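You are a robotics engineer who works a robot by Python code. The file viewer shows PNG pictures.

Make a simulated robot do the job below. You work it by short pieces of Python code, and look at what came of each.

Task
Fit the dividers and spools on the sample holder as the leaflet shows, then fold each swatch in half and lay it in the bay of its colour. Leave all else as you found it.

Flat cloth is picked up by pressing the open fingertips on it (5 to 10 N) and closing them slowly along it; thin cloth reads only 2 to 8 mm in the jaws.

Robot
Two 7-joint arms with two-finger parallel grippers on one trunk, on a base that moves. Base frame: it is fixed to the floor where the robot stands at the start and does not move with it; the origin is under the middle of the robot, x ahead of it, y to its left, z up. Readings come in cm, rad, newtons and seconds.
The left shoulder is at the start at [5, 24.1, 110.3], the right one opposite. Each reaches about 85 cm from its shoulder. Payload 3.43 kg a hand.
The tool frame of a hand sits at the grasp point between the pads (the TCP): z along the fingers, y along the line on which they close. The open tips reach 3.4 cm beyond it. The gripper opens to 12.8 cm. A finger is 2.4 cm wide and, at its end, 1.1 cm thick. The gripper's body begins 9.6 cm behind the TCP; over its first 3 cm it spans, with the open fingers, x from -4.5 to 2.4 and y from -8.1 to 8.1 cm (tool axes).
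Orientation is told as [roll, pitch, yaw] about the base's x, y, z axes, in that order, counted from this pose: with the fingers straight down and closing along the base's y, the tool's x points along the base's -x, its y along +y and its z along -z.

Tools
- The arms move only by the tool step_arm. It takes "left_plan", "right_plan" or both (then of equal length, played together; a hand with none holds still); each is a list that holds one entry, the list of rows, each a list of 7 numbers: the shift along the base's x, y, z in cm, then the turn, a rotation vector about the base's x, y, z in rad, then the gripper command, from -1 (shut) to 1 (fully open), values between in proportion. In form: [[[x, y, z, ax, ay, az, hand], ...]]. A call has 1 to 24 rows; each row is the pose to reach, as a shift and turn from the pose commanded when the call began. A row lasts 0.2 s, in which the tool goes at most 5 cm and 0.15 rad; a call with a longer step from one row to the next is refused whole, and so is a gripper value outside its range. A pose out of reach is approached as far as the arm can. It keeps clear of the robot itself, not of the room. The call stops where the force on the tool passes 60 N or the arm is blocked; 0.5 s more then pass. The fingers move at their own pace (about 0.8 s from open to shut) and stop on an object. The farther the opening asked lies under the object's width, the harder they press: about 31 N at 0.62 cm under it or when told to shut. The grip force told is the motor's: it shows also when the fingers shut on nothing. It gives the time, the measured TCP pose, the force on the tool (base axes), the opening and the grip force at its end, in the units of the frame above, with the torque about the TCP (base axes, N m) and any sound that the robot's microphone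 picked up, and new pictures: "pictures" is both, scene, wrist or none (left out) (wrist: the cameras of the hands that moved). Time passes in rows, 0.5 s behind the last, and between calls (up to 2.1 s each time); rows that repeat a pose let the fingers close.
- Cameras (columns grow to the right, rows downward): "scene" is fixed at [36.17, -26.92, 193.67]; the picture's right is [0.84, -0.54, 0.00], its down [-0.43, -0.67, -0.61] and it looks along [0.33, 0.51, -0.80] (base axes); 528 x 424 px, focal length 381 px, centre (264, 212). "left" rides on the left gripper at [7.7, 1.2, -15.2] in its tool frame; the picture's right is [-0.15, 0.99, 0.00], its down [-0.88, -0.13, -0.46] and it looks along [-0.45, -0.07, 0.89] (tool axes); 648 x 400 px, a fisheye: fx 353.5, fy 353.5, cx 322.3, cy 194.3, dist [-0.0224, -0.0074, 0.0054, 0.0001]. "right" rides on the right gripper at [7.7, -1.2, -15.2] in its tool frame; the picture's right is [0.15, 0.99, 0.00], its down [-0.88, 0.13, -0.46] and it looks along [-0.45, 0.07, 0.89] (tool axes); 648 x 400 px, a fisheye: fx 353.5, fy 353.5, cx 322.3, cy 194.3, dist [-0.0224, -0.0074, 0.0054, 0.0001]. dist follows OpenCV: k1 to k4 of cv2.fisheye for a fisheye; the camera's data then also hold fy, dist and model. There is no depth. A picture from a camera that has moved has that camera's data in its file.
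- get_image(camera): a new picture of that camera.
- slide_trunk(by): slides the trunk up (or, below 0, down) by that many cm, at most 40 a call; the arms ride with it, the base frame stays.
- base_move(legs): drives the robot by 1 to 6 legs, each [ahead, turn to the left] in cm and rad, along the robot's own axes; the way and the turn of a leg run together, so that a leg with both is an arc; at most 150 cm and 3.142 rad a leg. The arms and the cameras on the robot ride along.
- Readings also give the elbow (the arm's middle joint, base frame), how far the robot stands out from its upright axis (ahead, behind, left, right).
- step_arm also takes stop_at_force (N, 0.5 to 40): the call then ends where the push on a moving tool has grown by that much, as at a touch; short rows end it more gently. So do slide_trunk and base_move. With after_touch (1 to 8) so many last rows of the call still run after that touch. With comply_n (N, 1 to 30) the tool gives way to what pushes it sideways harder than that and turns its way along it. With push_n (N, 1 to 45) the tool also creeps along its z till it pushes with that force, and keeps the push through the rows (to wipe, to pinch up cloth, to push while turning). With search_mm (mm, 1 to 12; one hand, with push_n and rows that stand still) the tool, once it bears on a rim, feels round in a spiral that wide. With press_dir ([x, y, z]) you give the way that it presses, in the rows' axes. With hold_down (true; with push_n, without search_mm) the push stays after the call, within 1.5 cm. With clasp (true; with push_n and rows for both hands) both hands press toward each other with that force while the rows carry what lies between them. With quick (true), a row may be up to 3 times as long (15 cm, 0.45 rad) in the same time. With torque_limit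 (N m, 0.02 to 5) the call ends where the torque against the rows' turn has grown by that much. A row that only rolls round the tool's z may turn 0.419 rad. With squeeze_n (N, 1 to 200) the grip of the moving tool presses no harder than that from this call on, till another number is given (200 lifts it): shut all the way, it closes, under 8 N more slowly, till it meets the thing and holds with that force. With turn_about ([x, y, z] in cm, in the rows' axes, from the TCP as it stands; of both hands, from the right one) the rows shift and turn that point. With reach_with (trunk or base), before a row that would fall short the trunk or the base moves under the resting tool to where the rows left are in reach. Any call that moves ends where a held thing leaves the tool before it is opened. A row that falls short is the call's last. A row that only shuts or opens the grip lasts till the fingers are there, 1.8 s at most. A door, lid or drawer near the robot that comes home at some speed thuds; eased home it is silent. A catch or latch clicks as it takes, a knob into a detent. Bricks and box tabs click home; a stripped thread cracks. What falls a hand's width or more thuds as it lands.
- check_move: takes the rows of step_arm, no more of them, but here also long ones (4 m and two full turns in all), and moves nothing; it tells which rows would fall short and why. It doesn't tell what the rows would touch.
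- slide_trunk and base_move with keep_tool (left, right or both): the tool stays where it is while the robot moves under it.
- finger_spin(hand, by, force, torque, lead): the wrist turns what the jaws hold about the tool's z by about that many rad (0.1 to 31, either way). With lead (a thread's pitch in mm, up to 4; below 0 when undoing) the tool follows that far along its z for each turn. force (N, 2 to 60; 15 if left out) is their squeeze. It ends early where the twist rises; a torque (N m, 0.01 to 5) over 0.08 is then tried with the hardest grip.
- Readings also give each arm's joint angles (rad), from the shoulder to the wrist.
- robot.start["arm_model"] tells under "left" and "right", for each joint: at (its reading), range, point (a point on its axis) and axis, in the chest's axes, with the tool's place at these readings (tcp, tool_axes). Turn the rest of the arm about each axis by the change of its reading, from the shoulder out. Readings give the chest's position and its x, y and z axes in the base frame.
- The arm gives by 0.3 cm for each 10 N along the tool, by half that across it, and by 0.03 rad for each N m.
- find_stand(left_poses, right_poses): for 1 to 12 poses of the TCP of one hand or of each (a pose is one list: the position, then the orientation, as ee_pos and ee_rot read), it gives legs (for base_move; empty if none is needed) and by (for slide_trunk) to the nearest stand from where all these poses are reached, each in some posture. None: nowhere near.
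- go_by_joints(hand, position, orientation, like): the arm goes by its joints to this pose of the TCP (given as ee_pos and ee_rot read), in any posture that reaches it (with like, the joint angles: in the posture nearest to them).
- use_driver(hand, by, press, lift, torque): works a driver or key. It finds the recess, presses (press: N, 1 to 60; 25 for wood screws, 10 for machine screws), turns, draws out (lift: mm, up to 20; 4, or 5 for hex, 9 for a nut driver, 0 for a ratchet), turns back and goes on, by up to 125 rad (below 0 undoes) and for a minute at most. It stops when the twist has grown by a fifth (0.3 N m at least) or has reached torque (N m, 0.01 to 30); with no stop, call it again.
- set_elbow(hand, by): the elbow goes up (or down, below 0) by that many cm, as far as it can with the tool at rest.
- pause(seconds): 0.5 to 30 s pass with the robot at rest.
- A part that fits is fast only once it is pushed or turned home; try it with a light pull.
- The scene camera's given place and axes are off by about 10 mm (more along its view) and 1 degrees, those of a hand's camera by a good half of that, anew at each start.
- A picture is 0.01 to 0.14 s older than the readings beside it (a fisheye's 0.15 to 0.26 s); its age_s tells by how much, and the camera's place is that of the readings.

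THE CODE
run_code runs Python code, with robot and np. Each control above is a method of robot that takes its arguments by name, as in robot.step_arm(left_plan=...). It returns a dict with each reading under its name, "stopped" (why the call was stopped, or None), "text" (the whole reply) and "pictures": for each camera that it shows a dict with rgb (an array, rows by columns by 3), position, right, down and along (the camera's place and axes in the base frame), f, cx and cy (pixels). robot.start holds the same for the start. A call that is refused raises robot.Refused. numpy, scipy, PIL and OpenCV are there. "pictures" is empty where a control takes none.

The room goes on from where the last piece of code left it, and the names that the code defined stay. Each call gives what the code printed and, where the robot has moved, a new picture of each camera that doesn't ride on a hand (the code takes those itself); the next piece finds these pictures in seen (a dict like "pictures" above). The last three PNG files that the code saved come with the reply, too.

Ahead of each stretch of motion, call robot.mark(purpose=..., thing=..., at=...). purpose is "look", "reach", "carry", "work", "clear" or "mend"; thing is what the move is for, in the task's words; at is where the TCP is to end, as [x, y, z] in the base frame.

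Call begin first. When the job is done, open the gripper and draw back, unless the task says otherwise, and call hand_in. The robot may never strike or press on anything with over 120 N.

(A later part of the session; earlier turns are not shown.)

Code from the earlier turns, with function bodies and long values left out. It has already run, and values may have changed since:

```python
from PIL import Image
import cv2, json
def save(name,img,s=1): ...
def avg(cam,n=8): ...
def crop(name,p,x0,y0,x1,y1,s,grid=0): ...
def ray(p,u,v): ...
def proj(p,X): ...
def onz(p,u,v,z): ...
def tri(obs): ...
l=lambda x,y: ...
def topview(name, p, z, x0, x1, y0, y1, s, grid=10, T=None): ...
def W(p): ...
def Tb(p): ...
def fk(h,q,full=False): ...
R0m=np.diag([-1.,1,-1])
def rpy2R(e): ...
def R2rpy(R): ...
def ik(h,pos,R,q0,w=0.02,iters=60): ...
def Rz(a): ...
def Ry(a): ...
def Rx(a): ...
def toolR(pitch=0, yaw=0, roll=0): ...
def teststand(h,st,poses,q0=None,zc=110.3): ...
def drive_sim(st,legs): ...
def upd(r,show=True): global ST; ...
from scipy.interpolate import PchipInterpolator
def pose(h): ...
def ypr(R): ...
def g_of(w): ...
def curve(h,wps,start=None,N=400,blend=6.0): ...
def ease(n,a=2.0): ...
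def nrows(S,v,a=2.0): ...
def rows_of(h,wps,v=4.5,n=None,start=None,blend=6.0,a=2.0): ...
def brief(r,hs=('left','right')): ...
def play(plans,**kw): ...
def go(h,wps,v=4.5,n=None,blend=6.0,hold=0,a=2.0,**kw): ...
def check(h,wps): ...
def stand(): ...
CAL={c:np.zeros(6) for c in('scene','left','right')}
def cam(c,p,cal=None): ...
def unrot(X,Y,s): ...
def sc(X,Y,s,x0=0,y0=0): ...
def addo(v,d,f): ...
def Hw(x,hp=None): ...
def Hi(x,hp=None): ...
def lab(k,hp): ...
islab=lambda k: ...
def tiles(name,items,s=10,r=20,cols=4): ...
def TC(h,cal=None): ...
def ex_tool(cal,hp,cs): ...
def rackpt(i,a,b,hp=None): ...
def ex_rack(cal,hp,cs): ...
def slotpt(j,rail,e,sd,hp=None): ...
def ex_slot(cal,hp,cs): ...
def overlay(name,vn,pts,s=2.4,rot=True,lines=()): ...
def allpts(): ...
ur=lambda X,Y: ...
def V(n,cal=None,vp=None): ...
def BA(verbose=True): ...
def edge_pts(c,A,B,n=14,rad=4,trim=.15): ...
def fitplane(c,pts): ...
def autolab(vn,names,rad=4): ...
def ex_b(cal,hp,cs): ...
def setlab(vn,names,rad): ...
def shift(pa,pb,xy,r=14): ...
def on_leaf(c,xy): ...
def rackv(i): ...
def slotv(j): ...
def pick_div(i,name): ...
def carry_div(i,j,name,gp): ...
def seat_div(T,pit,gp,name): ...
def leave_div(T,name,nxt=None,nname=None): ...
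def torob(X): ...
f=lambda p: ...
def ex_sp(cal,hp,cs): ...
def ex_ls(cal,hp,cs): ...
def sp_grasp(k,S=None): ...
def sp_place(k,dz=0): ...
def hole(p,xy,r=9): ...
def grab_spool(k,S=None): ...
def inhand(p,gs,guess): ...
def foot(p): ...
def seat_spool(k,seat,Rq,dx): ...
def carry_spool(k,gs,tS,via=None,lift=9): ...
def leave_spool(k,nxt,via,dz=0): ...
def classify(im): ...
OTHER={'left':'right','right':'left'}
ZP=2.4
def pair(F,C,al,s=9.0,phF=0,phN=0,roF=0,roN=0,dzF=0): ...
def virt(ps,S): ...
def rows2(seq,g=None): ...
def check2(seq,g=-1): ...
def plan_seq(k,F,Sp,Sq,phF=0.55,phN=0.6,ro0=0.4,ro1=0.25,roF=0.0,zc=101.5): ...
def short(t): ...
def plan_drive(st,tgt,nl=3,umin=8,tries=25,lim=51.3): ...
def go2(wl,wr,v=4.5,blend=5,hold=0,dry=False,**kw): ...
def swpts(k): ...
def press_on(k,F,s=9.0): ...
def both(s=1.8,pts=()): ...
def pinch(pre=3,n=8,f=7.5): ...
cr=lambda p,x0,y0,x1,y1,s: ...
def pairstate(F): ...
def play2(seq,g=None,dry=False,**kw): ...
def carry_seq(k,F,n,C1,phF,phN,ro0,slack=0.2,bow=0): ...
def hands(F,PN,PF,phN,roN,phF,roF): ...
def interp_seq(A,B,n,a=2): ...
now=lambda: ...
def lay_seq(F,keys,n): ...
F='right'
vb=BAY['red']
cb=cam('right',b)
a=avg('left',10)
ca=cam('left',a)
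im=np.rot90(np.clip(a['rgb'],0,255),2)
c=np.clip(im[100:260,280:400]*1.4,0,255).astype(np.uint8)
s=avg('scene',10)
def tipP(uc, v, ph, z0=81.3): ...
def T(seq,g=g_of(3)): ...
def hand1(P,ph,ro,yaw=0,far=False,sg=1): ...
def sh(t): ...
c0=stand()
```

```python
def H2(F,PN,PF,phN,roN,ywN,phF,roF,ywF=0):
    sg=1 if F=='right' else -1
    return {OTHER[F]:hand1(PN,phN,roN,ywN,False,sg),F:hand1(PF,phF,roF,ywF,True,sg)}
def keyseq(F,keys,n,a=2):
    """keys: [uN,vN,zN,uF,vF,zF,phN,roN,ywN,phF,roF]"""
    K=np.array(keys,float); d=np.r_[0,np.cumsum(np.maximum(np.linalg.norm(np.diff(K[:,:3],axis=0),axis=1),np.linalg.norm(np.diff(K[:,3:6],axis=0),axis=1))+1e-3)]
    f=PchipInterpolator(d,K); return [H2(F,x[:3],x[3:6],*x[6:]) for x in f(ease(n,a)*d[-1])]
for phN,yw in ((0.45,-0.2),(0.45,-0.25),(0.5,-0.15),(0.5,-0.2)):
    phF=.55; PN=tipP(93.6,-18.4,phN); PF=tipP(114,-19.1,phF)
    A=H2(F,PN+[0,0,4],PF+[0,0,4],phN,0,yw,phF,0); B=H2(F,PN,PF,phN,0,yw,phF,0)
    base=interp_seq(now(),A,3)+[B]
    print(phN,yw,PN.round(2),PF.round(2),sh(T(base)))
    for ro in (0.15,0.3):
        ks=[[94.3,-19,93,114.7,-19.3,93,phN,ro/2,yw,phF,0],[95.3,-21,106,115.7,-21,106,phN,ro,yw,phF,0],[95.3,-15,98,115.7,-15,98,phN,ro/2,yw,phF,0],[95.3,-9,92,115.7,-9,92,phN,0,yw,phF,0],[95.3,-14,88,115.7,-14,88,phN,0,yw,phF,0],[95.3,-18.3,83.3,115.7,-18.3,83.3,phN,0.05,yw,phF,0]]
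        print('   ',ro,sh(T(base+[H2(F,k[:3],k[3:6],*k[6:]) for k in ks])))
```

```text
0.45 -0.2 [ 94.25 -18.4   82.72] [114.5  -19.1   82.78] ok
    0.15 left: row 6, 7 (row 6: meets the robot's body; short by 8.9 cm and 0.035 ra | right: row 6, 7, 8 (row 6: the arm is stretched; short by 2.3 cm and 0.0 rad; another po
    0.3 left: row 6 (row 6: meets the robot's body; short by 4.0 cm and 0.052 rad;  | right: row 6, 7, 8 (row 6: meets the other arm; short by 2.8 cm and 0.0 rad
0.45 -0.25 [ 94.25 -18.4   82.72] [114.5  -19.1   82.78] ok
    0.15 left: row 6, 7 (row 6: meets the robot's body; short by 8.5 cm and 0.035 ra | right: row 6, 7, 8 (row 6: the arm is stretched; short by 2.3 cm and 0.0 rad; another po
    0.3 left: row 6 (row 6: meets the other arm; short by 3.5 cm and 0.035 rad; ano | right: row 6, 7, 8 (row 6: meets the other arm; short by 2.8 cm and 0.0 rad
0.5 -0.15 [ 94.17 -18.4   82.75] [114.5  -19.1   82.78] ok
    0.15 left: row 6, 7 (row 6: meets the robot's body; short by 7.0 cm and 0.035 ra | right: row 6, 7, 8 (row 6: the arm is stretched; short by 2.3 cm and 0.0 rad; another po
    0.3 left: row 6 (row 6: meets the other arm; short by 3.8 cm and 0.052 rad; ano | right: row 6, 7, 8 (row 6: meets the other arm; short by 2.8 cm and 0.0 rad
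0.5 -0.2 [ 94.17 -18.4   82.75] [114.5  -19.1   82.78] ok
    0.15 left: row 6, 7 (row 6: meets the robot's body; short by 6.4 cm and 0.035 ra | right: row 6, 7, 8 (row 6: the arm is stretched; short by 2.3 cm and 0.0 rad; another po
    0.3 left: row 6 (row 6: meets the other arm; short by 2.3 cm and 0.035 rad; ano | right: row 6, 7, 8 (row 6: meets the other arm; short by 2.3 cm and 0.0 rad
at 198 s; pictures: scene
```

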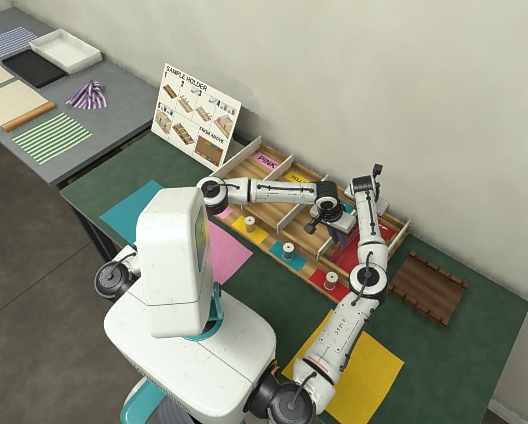

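```python
phN=.45; yw=-.2; phF=.55; PN=tipP(93.6,-18.4,phN); PF=tipP(114,-19.1,phF)
A=H2(F,PN+[0,0,4],PF+[0,0,4],phN,0,yw,phF,0); B=H2(F,PN,PF,phN,0,yw,phF,0)
base=interp_seq(now(),A,3)+[B]
for pN,ro,y2,pF,rF in ((.6,.45,-.2,.7,0),(.6,.45,-.2,.7,-.15),(.7,.3,-.3,.7,-.15),(.75,.35,-.2,.75,0),(.5,.55,-.2,.7,0),(.6,.35,-.35,.7,-.1)):
    m=lambda t:[phN+(pN-phN)*t,ro*t,yw+(y2-yw)*t,phF+(pF-phF)*t,rF*t]
    ks=[[94.5,-19,93,114.7,-19.3,93,*m(.45)],[95.3,-21,105.5,115.5,-21,105.5,*m(1)],[95.3,-15,98,115.5,-15,98,*m(.65)],[95.3,-9,92,115.5,-9,92,*m(.3)],[95.3,-14,88,115.5,-14,88,*m(.2)],[95.3,-18.3,83.3,115.5,-18.3,83.3,*m(.05)]]
    print(pN,ro,y2,pF,rF,sh(T(base+[H2(F,k[:3],k[3:6],*k[6:]) for k in ks])))
```

```text
0.6 0.45 -0.2 0.7 0 ok
0.6 0.45 -0.2 0.7 -0.15 ok
0.7 0.3 -0.3 0.7 -0.15 ok
0.75 0.35 -0.2 0.75 0 ok
0.5 0.55 -0.2 0.7 0 ok
0.6 0.35 -0.35 0.7 -0.1 ok
at 198 s; pictures: scene
```

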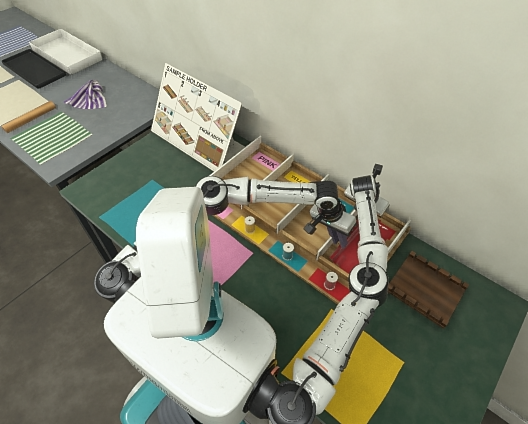

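```python
OP=g_of(3.2)
k0=[94.5+.6,vb+4.3,91,112.5,vb+3.5,91,.25,.2,0,.52,0]
keys=[k0,[94.6,-16.5,89.5,113.8,-17.2,89.5,.42,.05,-.17,.54,0],[*(PN+[0,0,1.8]),*(PF+[0,0,1.8]),phN,0,yw,phF,0]]
seq=keyseq(F,keys,6); seq+=[seq[-1]]
robot.mark(purpose='mend',thing='red swatch: take its top layer by both corners',at=[float(v) for v in W(seq[-1]['right'][0])])
r=play2(seq,OP)
a,b=both()
topview('c.png',cam('right',b),81.4,106,123,-26,-6,50,grid=2);
```

```text
7 ok
left t=200.3 pos [ 93.19 -18.24  86.67] ypr [-0.202, 0.447, 0.0] F [ 0.5   1.94 -0.7 ] T [-0.4   0.13 -0.19] w 3.19 gf 0.0 
   q [ 1.56 -0.29 -1.61  0.95  1.21 -1.28  1.  ] elbow [ 68.83  10.25 109.1 ] chest z 109.57
right t=200.3 pos [113.28 -19.14  86.57] ypr [-3.139, -0.555, 0.005] F [ 1.42  0.19 -0.4 ] T [ 0.08 -0.11 -0.03] w 3.19 gf 0.0 
   q [ 1.6   0.27 -1.8   0.74  1.42 -0.99 -2.46] elbow [ 74.54 -33.09 110.1 ] chest z 109.57
  > left joints allow a turn about the tool's z of: [2.793, -1.92]
  > right joints allow a turn about the tool's z of: [5.411, -0.524]
  > stops so far: 1
at 200 s; pictures: scene, a.png, b.png, c.png
```

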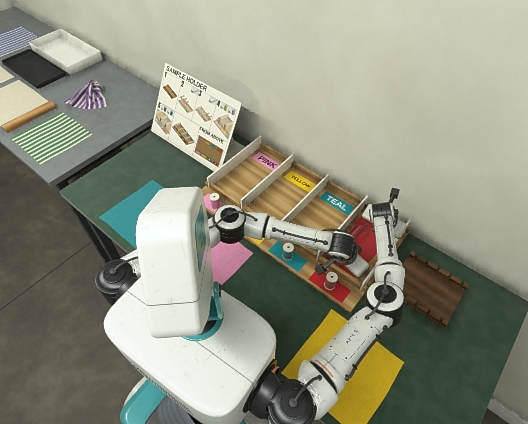

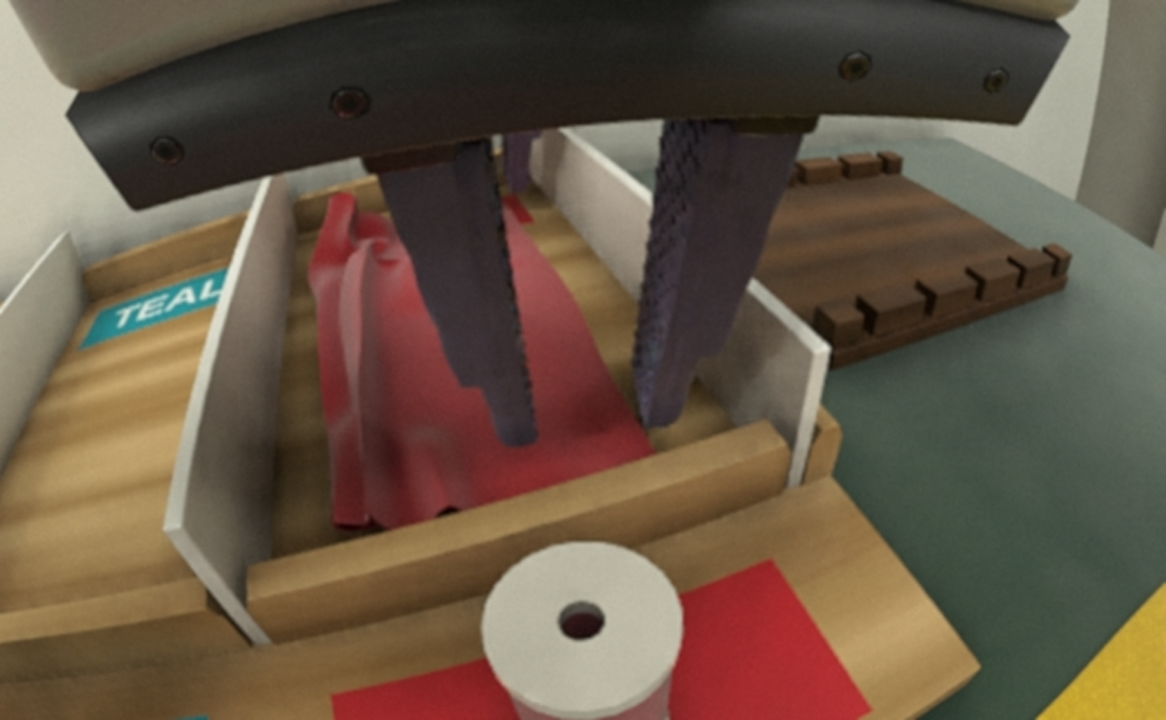

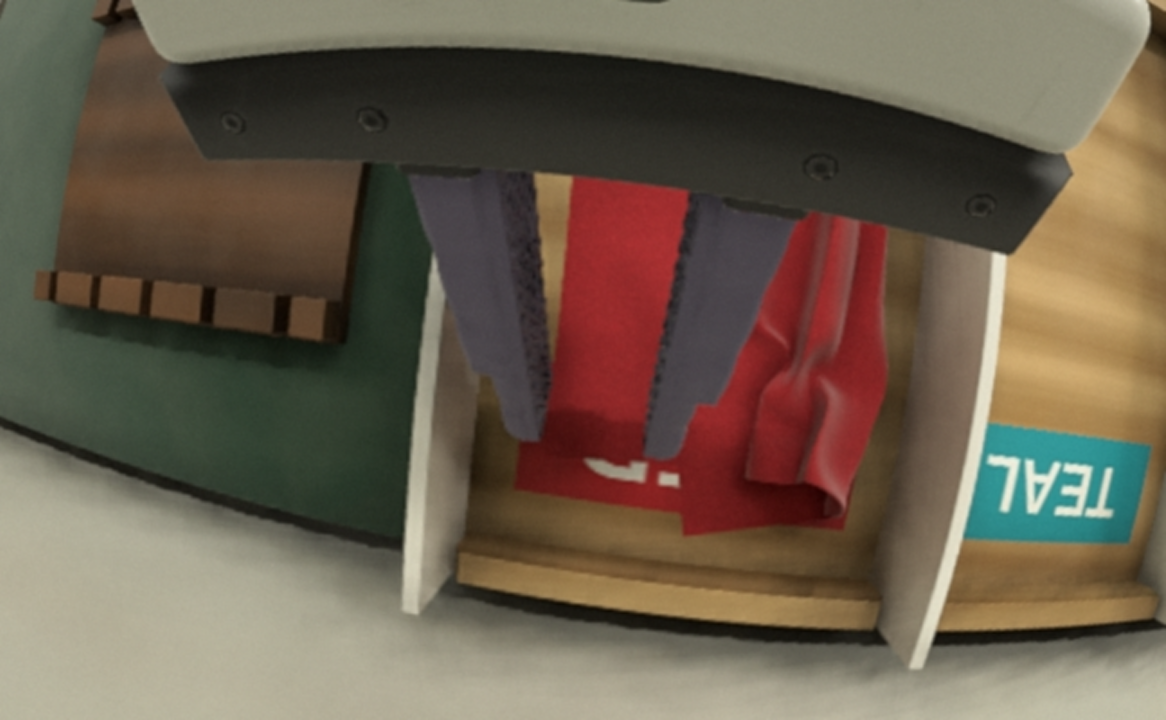

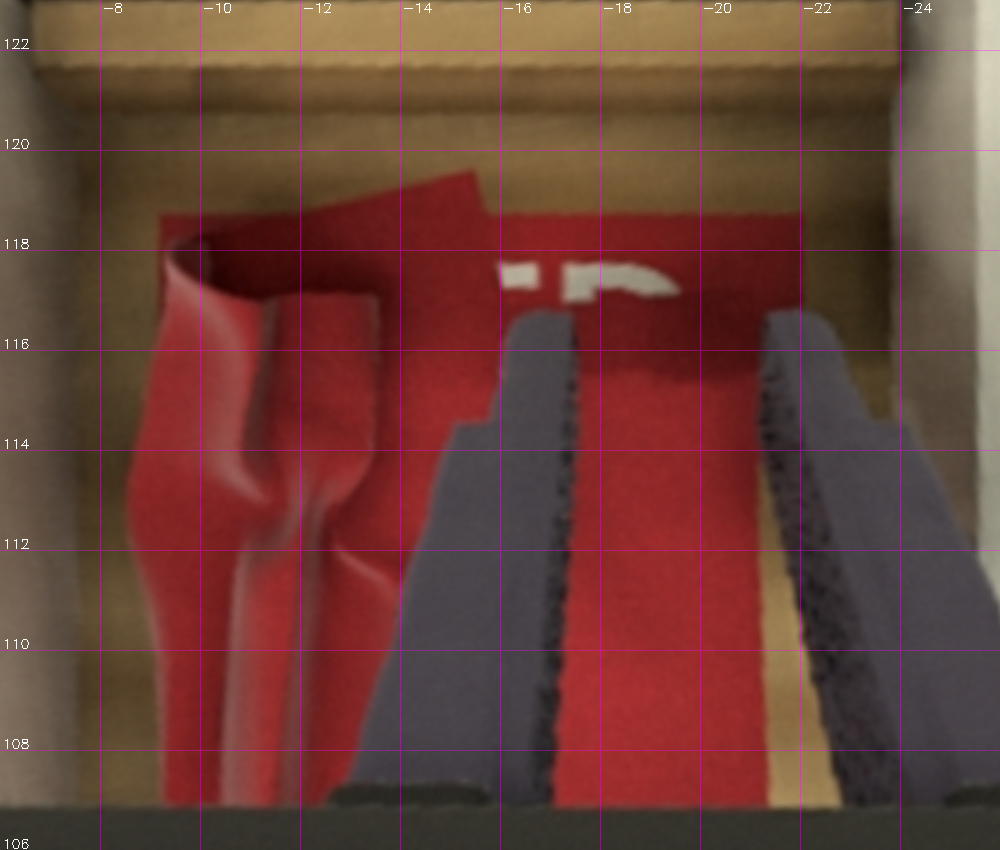

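```python
robot.mark(purpose='mend',thing='red swatch: pinch the two corners of its top layer',at=[float(v) for v in W(pose('right')[0]-[0,0,1.8])])
B=H2(F,PN+[0,0.1,.35],PF+[0,0.15,.35],phN,0,yw,phF,0)
r=play2(interp_seq(now(),B,2),OP,squeeze_n=200)
def pinch2(op,pre=5,n=6,f=7):
    gs=[op]*pre+list(np.linspace(op,-1,n+1)[1:])+[-1.0]
    return play({h:[[0,0,0,0,0,0,float(g)] for g in gs] for h in('left','right')},push_n=f,press_dir=[0,0,-1])
r=pinch2(OP)
a,b=both()
```

```text
2 ok
left t=201.1 pos [ 93.22 -18.1   85.19] ypr [-0.205, 0.45, 0.007] F [-0.34  2.62  0.2 ] T [-0.54  0.06 -0.04] w 3.19 gf 0.1 
   q [ 1.53 -0.29 -1.63  0.95  1.19 -1.26  1.01] elbow [ 68.83  10.25 108.3 ] chest z 109.57
right t=201.1 pos [113.22 -18.91  85.24] ypr [3.1392, -0.55, -0.004] F [2.46 0.18 0.2 ] T [-0.05  0.25 -0.14] w 3.19 gf 0.1 
   q [ 1.58  0.26 -1.8   0.72  1.41 -0.97 -2.46] elbow [ 74.51 -32.87 109.3 ] chest z 109.57
  > left joints allow a turn about the tool's z of: [2.793, -1.92]
  > right joints allow a turn about the tool's z of: [5.411, -0.524]
  > stops so far: 1
left t=207.0 pos [ 93.26 -18.11  84.9 ] ypr [-0.208, 0.457, 0.01] F [-2.24  4.26  6.2 ] T [-0.72 -0.37 -0.19] w 0.18 gf 31.1 
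   q [ 1.52 -0.3  -1.63  0.94  1.17 -1.25  1.01] elbow [ 68.8   10.16 108.  ] chest z 109.58
right t=207.0 pos [113.21 -18.73  84.84] ypr [3.1302, -0.562, -0.007] F [ 0.9 -0.8  7.8] T [0.34 0.04 0.08] w 0.18 gf 31.3 
   q [ 1.57  0.26 -1.8   0.73  1.39 -0.96 -2.44] elbow [ 74.51 -32.87 109.  ] chest z 109.58
  > left_mean force: [-3.04, 3.43, 6.34]
  > right_mean force: [1.58, -0.06, 6.33]
  > left joints allow a turn about the tool's z of: [2.793, -1.92]
  > right joints allow a turn about the tool's z of: [5.585, -0.524]
  > stops so far: 1
at 207 s; pictures: scene, a.png, b.png
```

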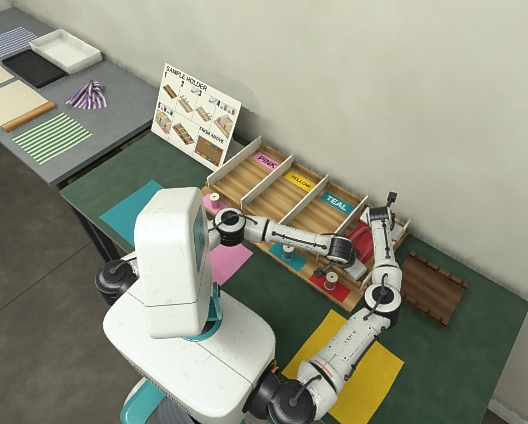

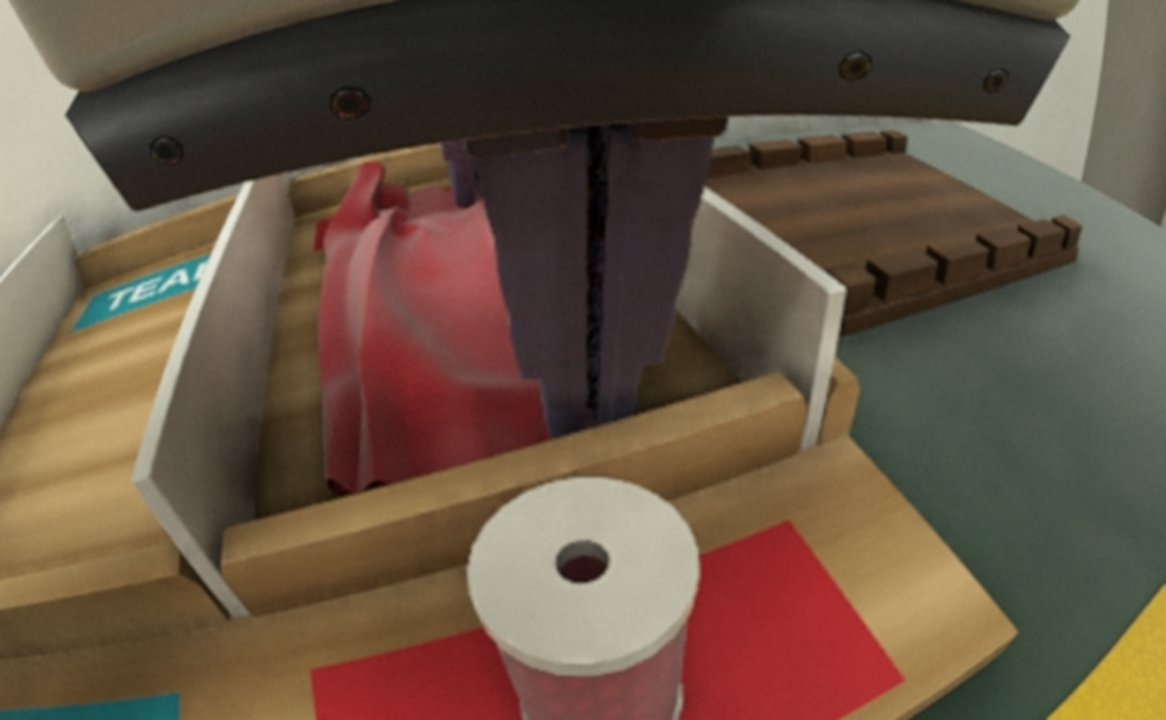

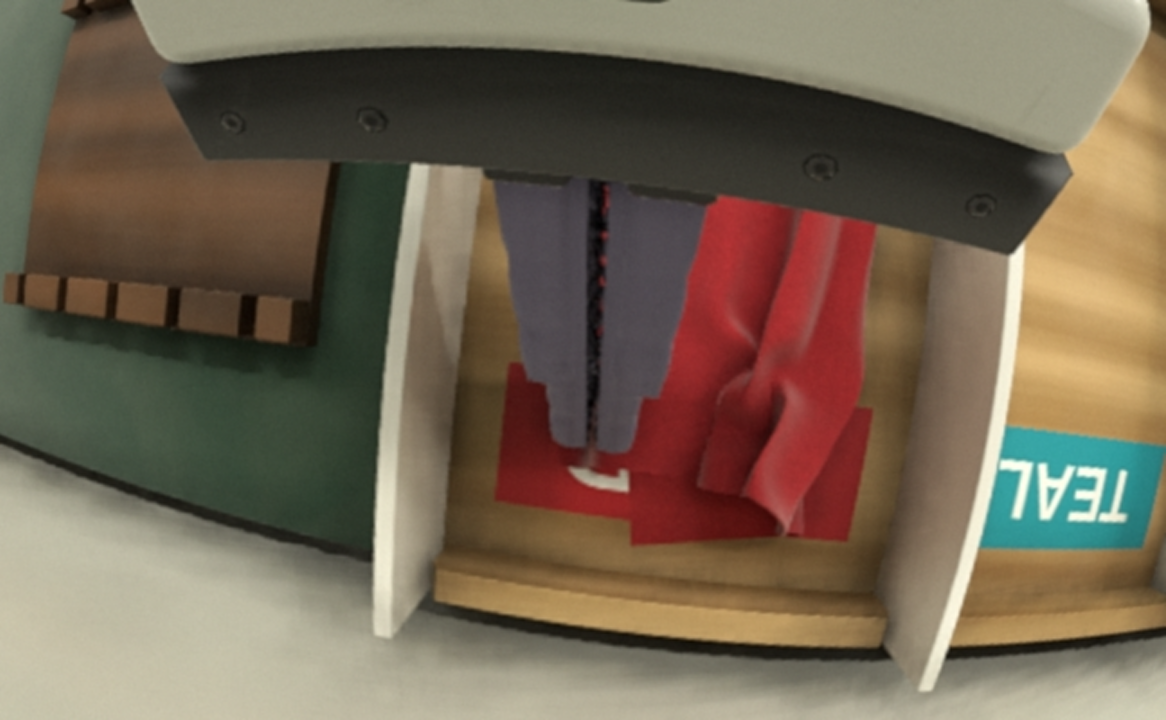

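```python
def Pof(h):
    p,R=pose(h); return p+ZP*R[:,2]
print(Pof('left'),Pof('right'))
pN,ro,y2,pF,rF=(.6,.42,-.25,.7,-.05)
m=lambda t:[phN+(pN-phN)*t,ro*t,yw+(y2-yw)*t,phF+(pF-phF)*t,rF*t]
pn,pf=Pof('left'),Pof('right'); du=pf[0]-pn[0]
keys=[[*pn,*pf,*m(0)],[95.0,-18.2,87,95.0+du,-18.4,87,*m(.15)],[95.3,-18.5,96,95.3+du,-18.5,96,*m(.6)]]
seq=keyseq(F,keys,8); seq+=[seq[-1]]
robot.mark(purpose='mend',thing='red swatch: lift it so that it hangs smooth',at=[float(v) for v in W(seq[-1]['right'][0])])
r=play2(seq,-1)
a,b=both(); s=avg('scene',3); crop('c.png',s,315,190,425,310,9)
```

```text
[ 94.3  -18.31  82.75] [114.48 -18.73  82.81]
9 ok
left t=209.2 pos [ 94.21 -17.72  97.52] ypr [-0.079, 0.513, -0.295] F [-0.85  2.67 -0.7 ] T [-0.44 -0.08 -0.1 ] w 0.18 gf 30.8 
   q [ 1.64 -0.1  -1.4   1.14  1.27 -1.24  1.01] elbow [ 69.72  16.15 112.  ] chest z 109.67
right t=209.2 pos [114.08 -18.75  97.32] ypr [3.1282, -0.628, -0.03] F [ 2.25 -0.17 -2.3 ] T [-0.12 -0.25 -0.24] w 0.18 gf 31.1 
   q [ 1.74  0.29 -1.7   0.78  1.39 -1.1  -2.48] elbow [ 74.05 -33.98 114.4 ] chest z 109.67
  > left joints allow a turn about the tool's z of: [4.014, -2.094]
  > right joints allow a turn about the tool's z of: [5.585, -0.524]
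  > stops so far: 1
at 210 s; pictures: scene, a.png, b.png, c.png
```

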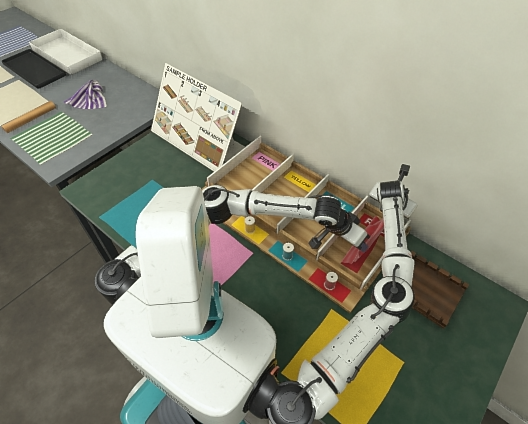

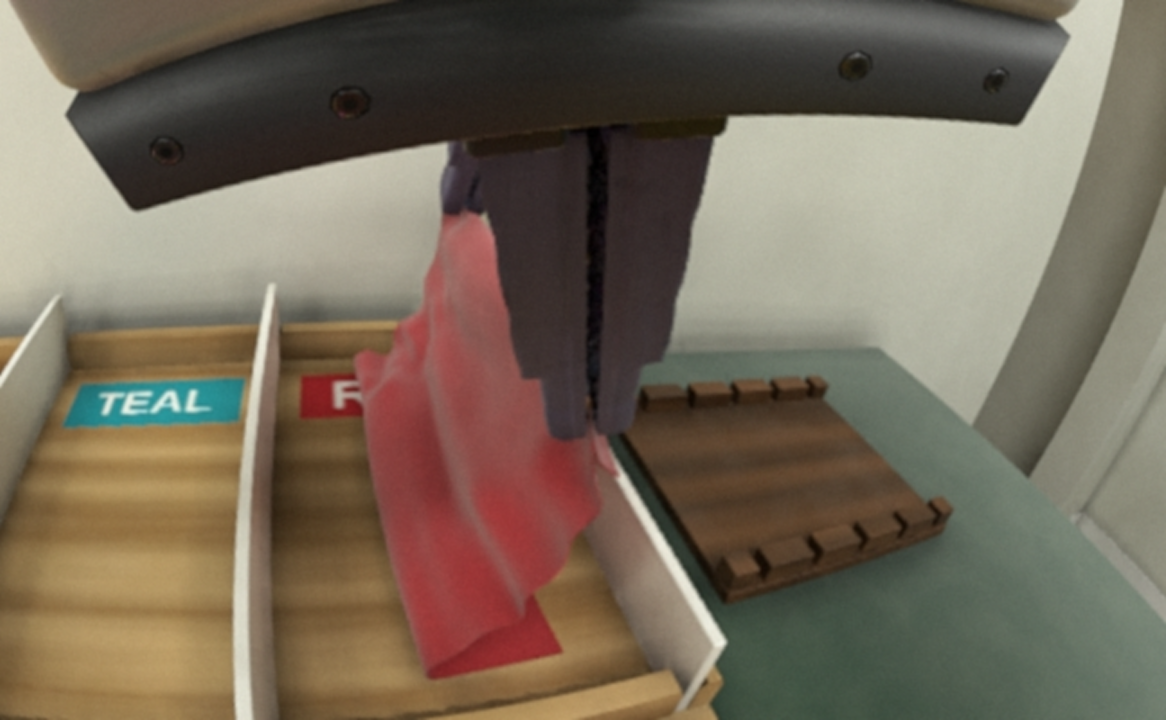

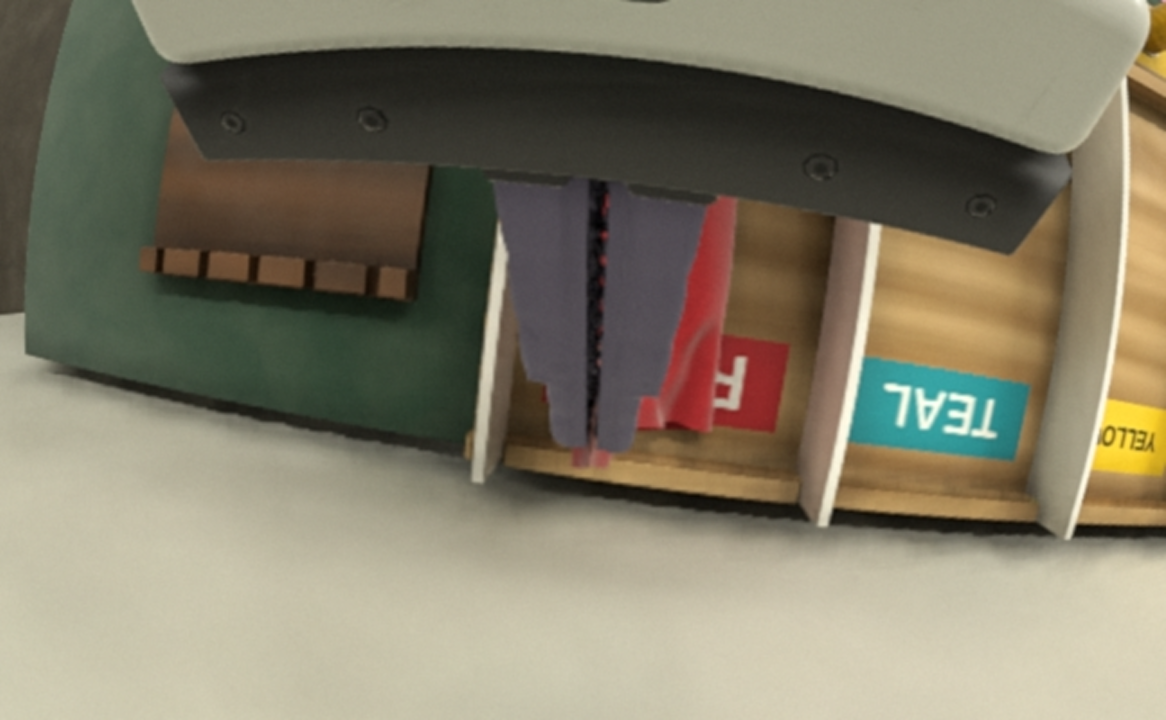

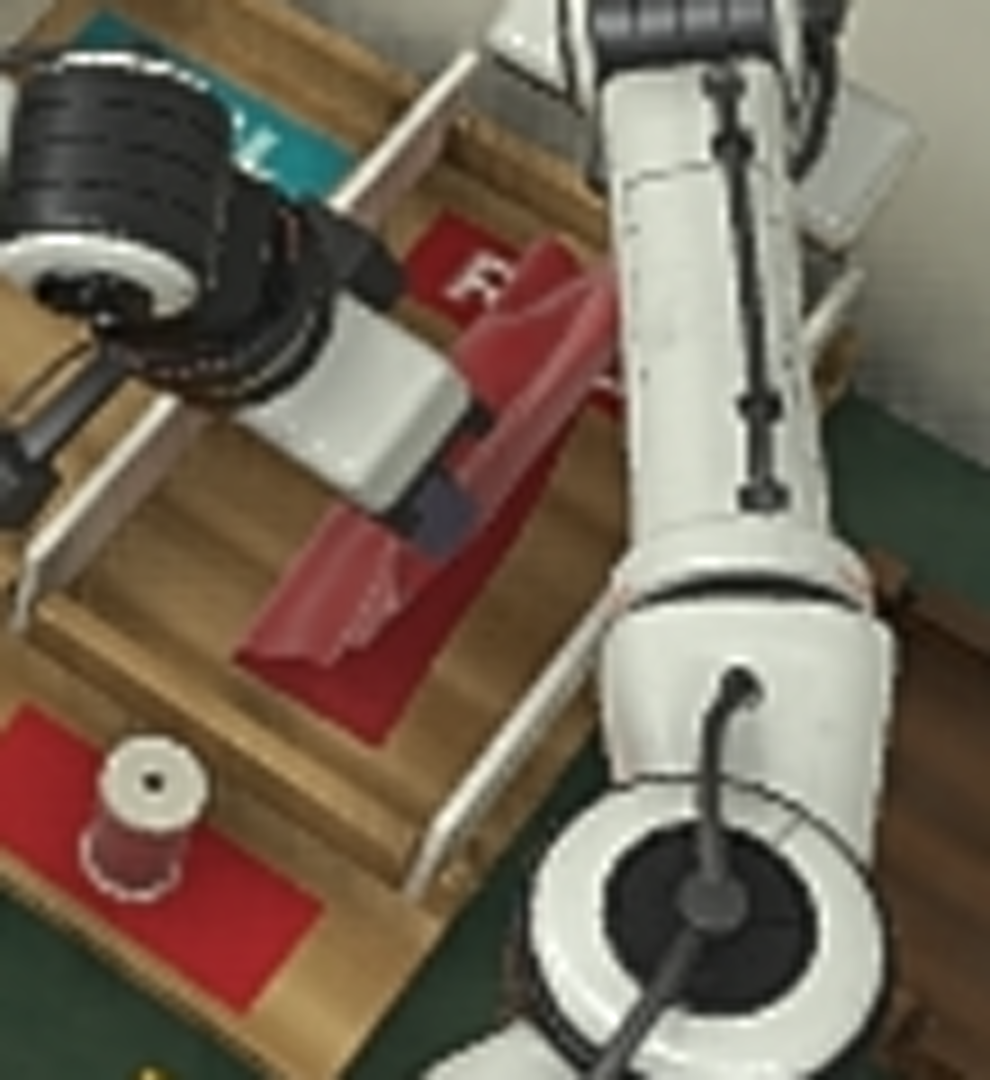

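```python
pn,pf=Pof('left'),Pof('right')
keys=[[*pn,*pf,*m(.6)],[95.2,-19.5,101,95.2+du,-19.5,101,*m(.8)],[95.0,-20.6,105.3,95.0+du,-20.6,105.3,*m(1)]]
seq=keyseq(F,keys,6); seq+=[seq[-1]]*2
r=play2(seq,-1)
a,b=both(); s=avg('scene',3); crop('c.png',s,315,180,425,300,9)
```

```text
8 ok
left t=211.3 pos [ 93.87 -19.47 107.09] ypr [0.025, 0.541, -0.499] F [-1.72  3.57 -0.4 ] T [-0.6  -0.21 -0.11] w 0.18 gf 31.2 
   q [ 1.73 -0.09 -1.26  1.13  1.35 -1.23  1.03] elbow [ 69.43  16.56 115.  ] chest z 109.55
right t=211.3 pos [113.6  -20.75 107.21] ypr [3.0972, -0.695, -0.07] F [ 1.53 -0.47 -2.8 ] T [ 0.02 -0.17  0.01] w 0.18 gf 31.1 
   q [ 1.89  0.35 -1.67  0.81  1.44 -1.17 -2.52] elbow [ 72.76 -35.78 118.61] chest z 109.55
  > left_mean force: [-2.79, 2.87, -0.3]
  > right_mean force: [1.78, 0.22, -2.6]
  > left joints allow a turn about the tool's z of: [4.014, -2.094]
  > right joints allow a turn about the tool's z of: [5.585, -0.349]
  > stops so far: 1
at 213 s; pictures: scene, a.png, b.png, c.png
```

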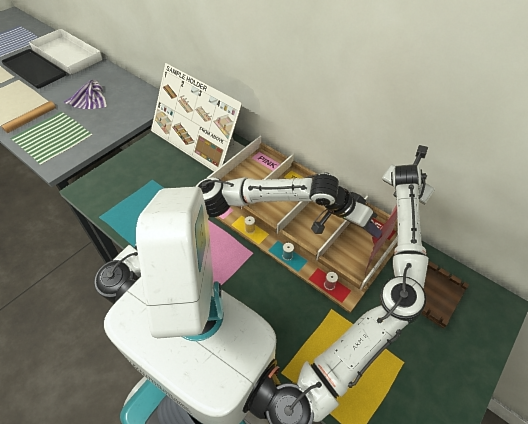

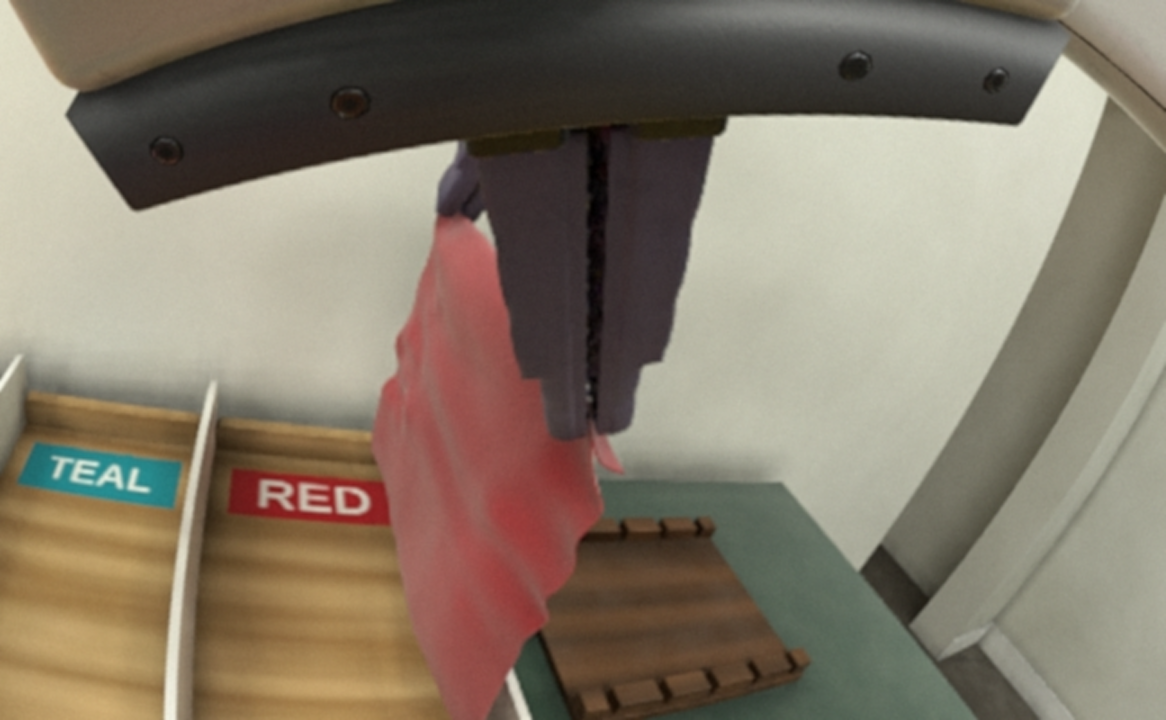

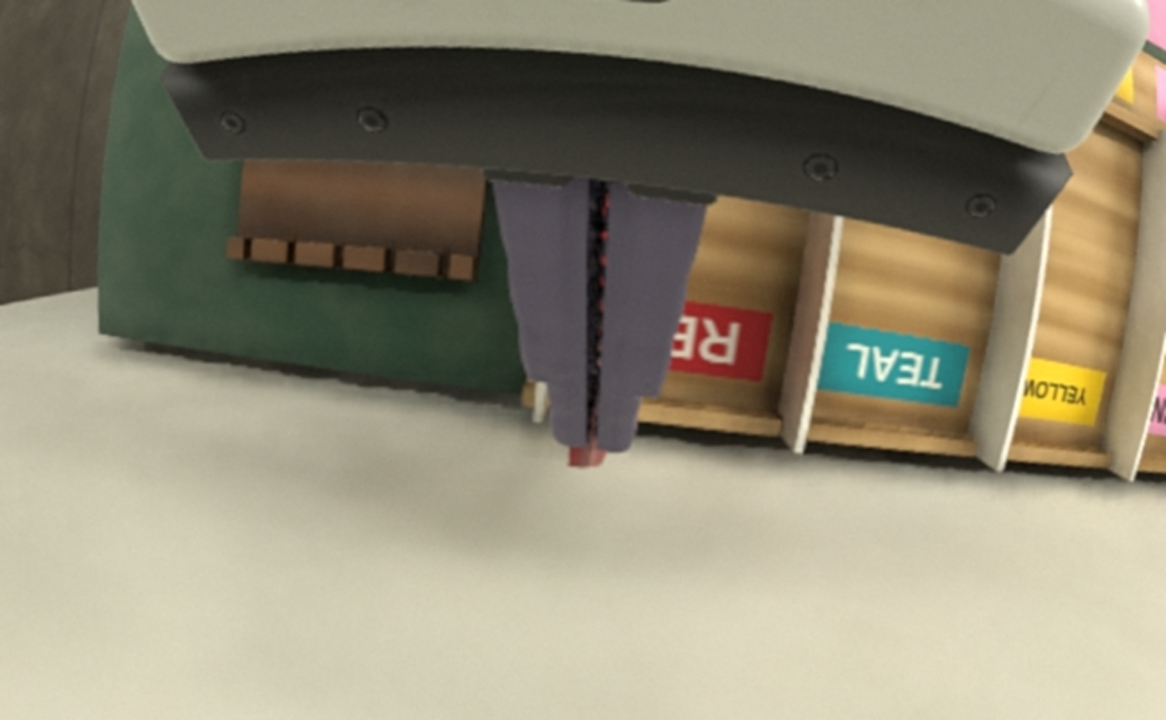

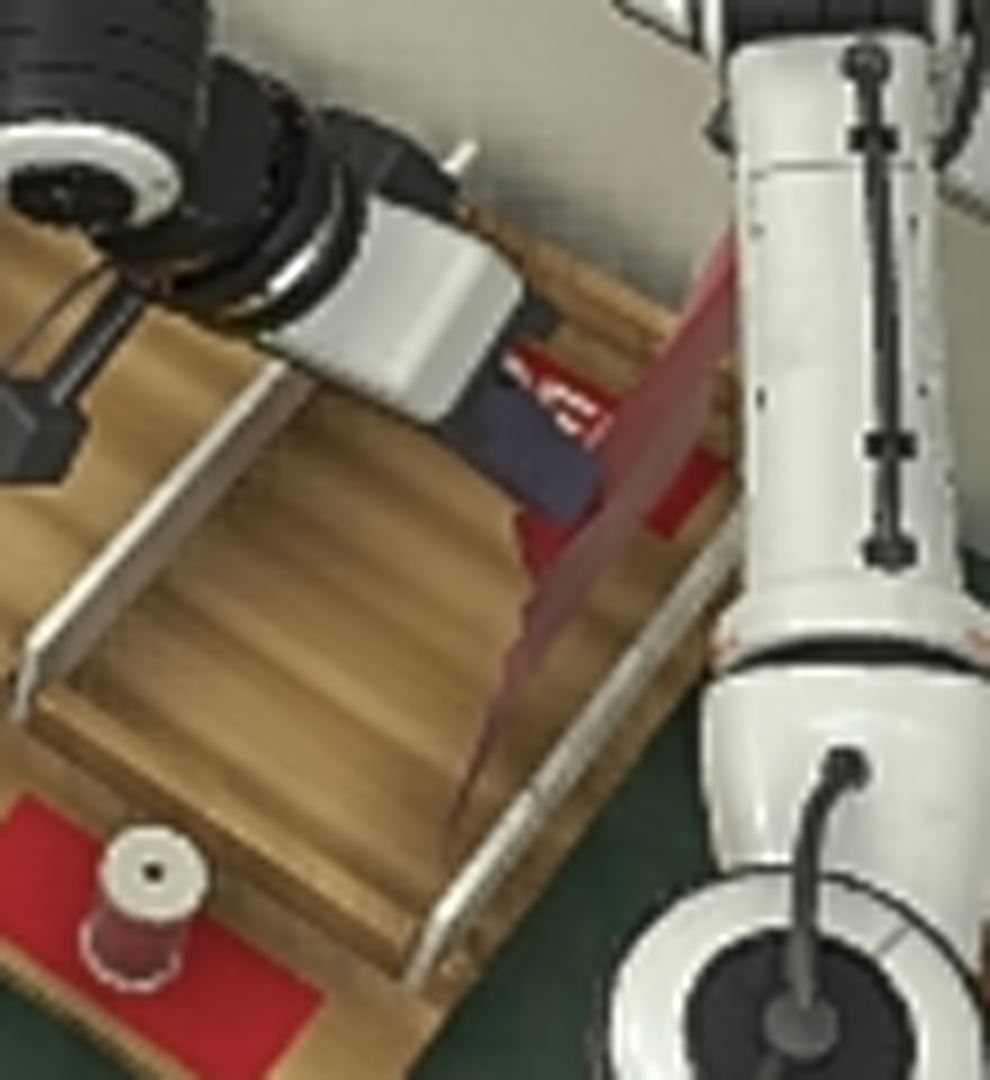

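```python
s=avg('scene',10); cs=cam('scene',s) if 'scene' in CAL else None
print(CAL.keys())
def onv(p,x,y,v):
    o,d=ray(p,x,y); return o+d*(v-o[1])/d[1]
for v in (-19.5,-20.6,-21.7):
    print(v,onv(cs,315+450/9-.5,180+868/9-.5,v).round(1))
a=avg('left',3); ca=cam('left',a)
pts=[np.array([u,-20.6,z]) for u in (93.5,118.5) for z in (81.2,84,90,96,102)]
overlay('a.png',ca,pts,s=2)
im=cv2.resize(np.clip(s['rgb'][200:300,340:415]*1.2,0,255).astype(np.uint8),None,fx=11,fy=11,interpolation=cv2.INTER_CUBIC)
for X in pts:
    x,y=(proj(cs,X)-[340,200]+.5)*11; cv2.drawMarker(im,(int(x),int(y)),(0,0,255),cv2.MARKER_CROSS,11,1)
Image.fromarray(im).save('c.png')
```

```text
dict_keys(['scene', 'left', 'right'])
-19.5 [113.3 -19.5  52.5]
-20.6 [107.3 -20.6  62.3]
-21.7 [101.3 -21.7  72. ]
at 213 s; pictures: a.png, c.png
```

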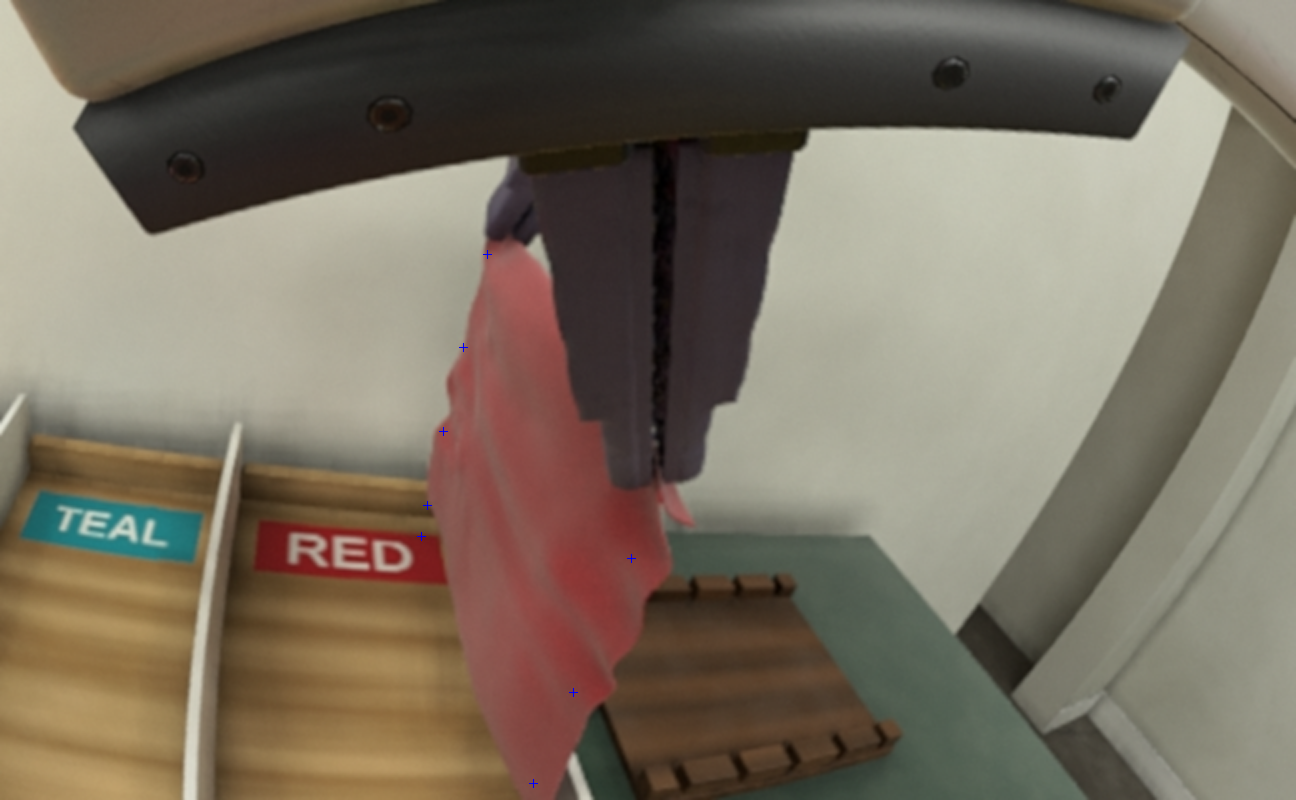

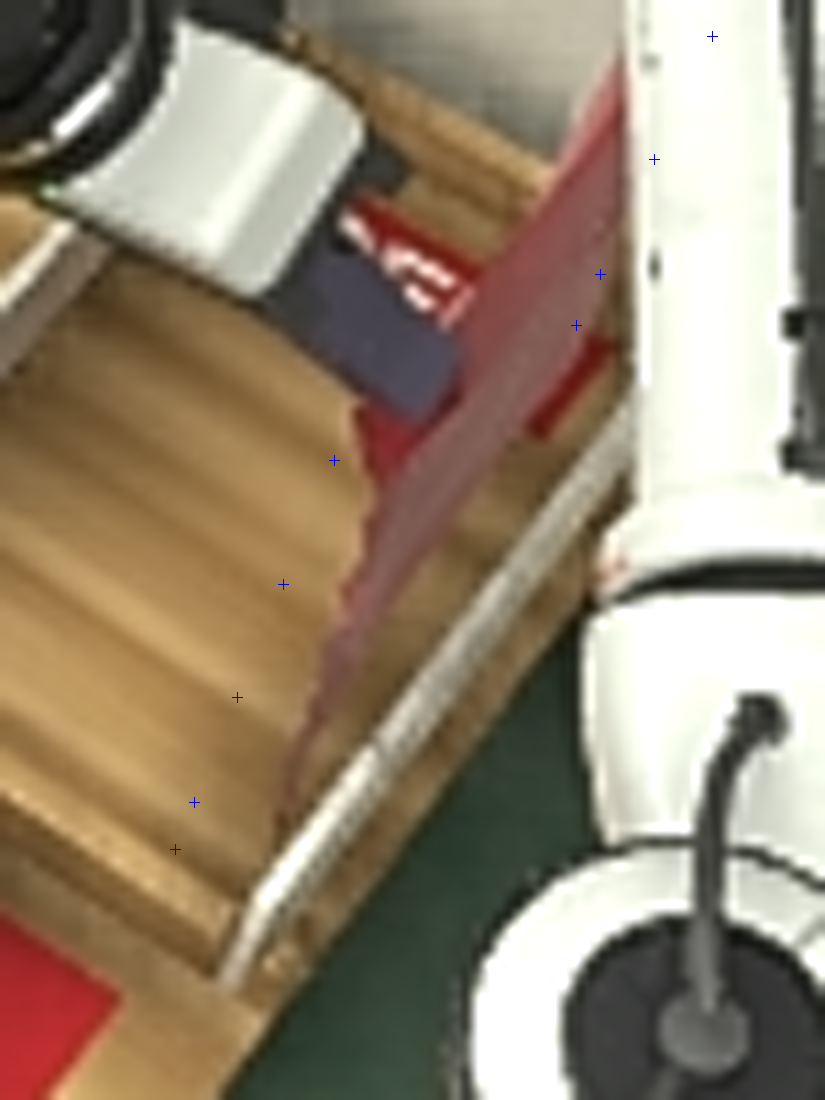

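```python
pn,pf=Pof('left'),Pof('right')
keys=[[*pn,*pf,*m(1)],[94.9,-19.6,103.2,94.9+du,-21.2,102.4,*m(.92)],[94.9,-15,98,94.9+du,-16,97.2,*m(.65)],[94.9,-9.8,92.3,94.9+du,-9.6,91.2,*m(.3)]]
seq=keyseq(F,keys,13); seq+=[seq[-1]]
robot.mark(purpose='mend',thing='red swatch: lay it back in the red bay and fold it in half',at=[float(v) for v in W(seq[-1]['right'][0])])
r=play2(seq,-1)
a,b=both(); s=avg('scene',3); crop('c.png',s,315,190,425,310,9)
```

```text
14 ok
left t=216.0 pos [93.88 -9.28 94.28] ypr [-0.156, 0.49, -0.136] F [ 0.67  1.47 -0.9 ] T [-0.34  0.2   0.06] w 0.18 gf 30.6 
   q [ 1.62  0.09 -1.46  1.34  1.25 -1.31  0.99] elbow [ 69.67  22.04 111.2 ] chest z 109.52
right t=216.0 pos [113.69  -9.54  93.04] ypr [3.1302, -0.6, -0.012] F [ 1.56 -0.38 -0.9 ] T [-0.08 -0.02 -0.13] w 0.18 gf 31.2 
   q [ 1.66 -0.02 -1.72  0.46  1.4  -1.08 -2.48] elbow [ 74.14 -24.27 111.9 ] chest z 109.52
  > left joints allow a turn about the tool's z of: [3.142, -1.571]
  > right joints allow a turn about the tool's z of: [5.411, -0.524]
  > stops so far: 1
at 216 s; pictures: scene, a.png, b.png, c.png
```

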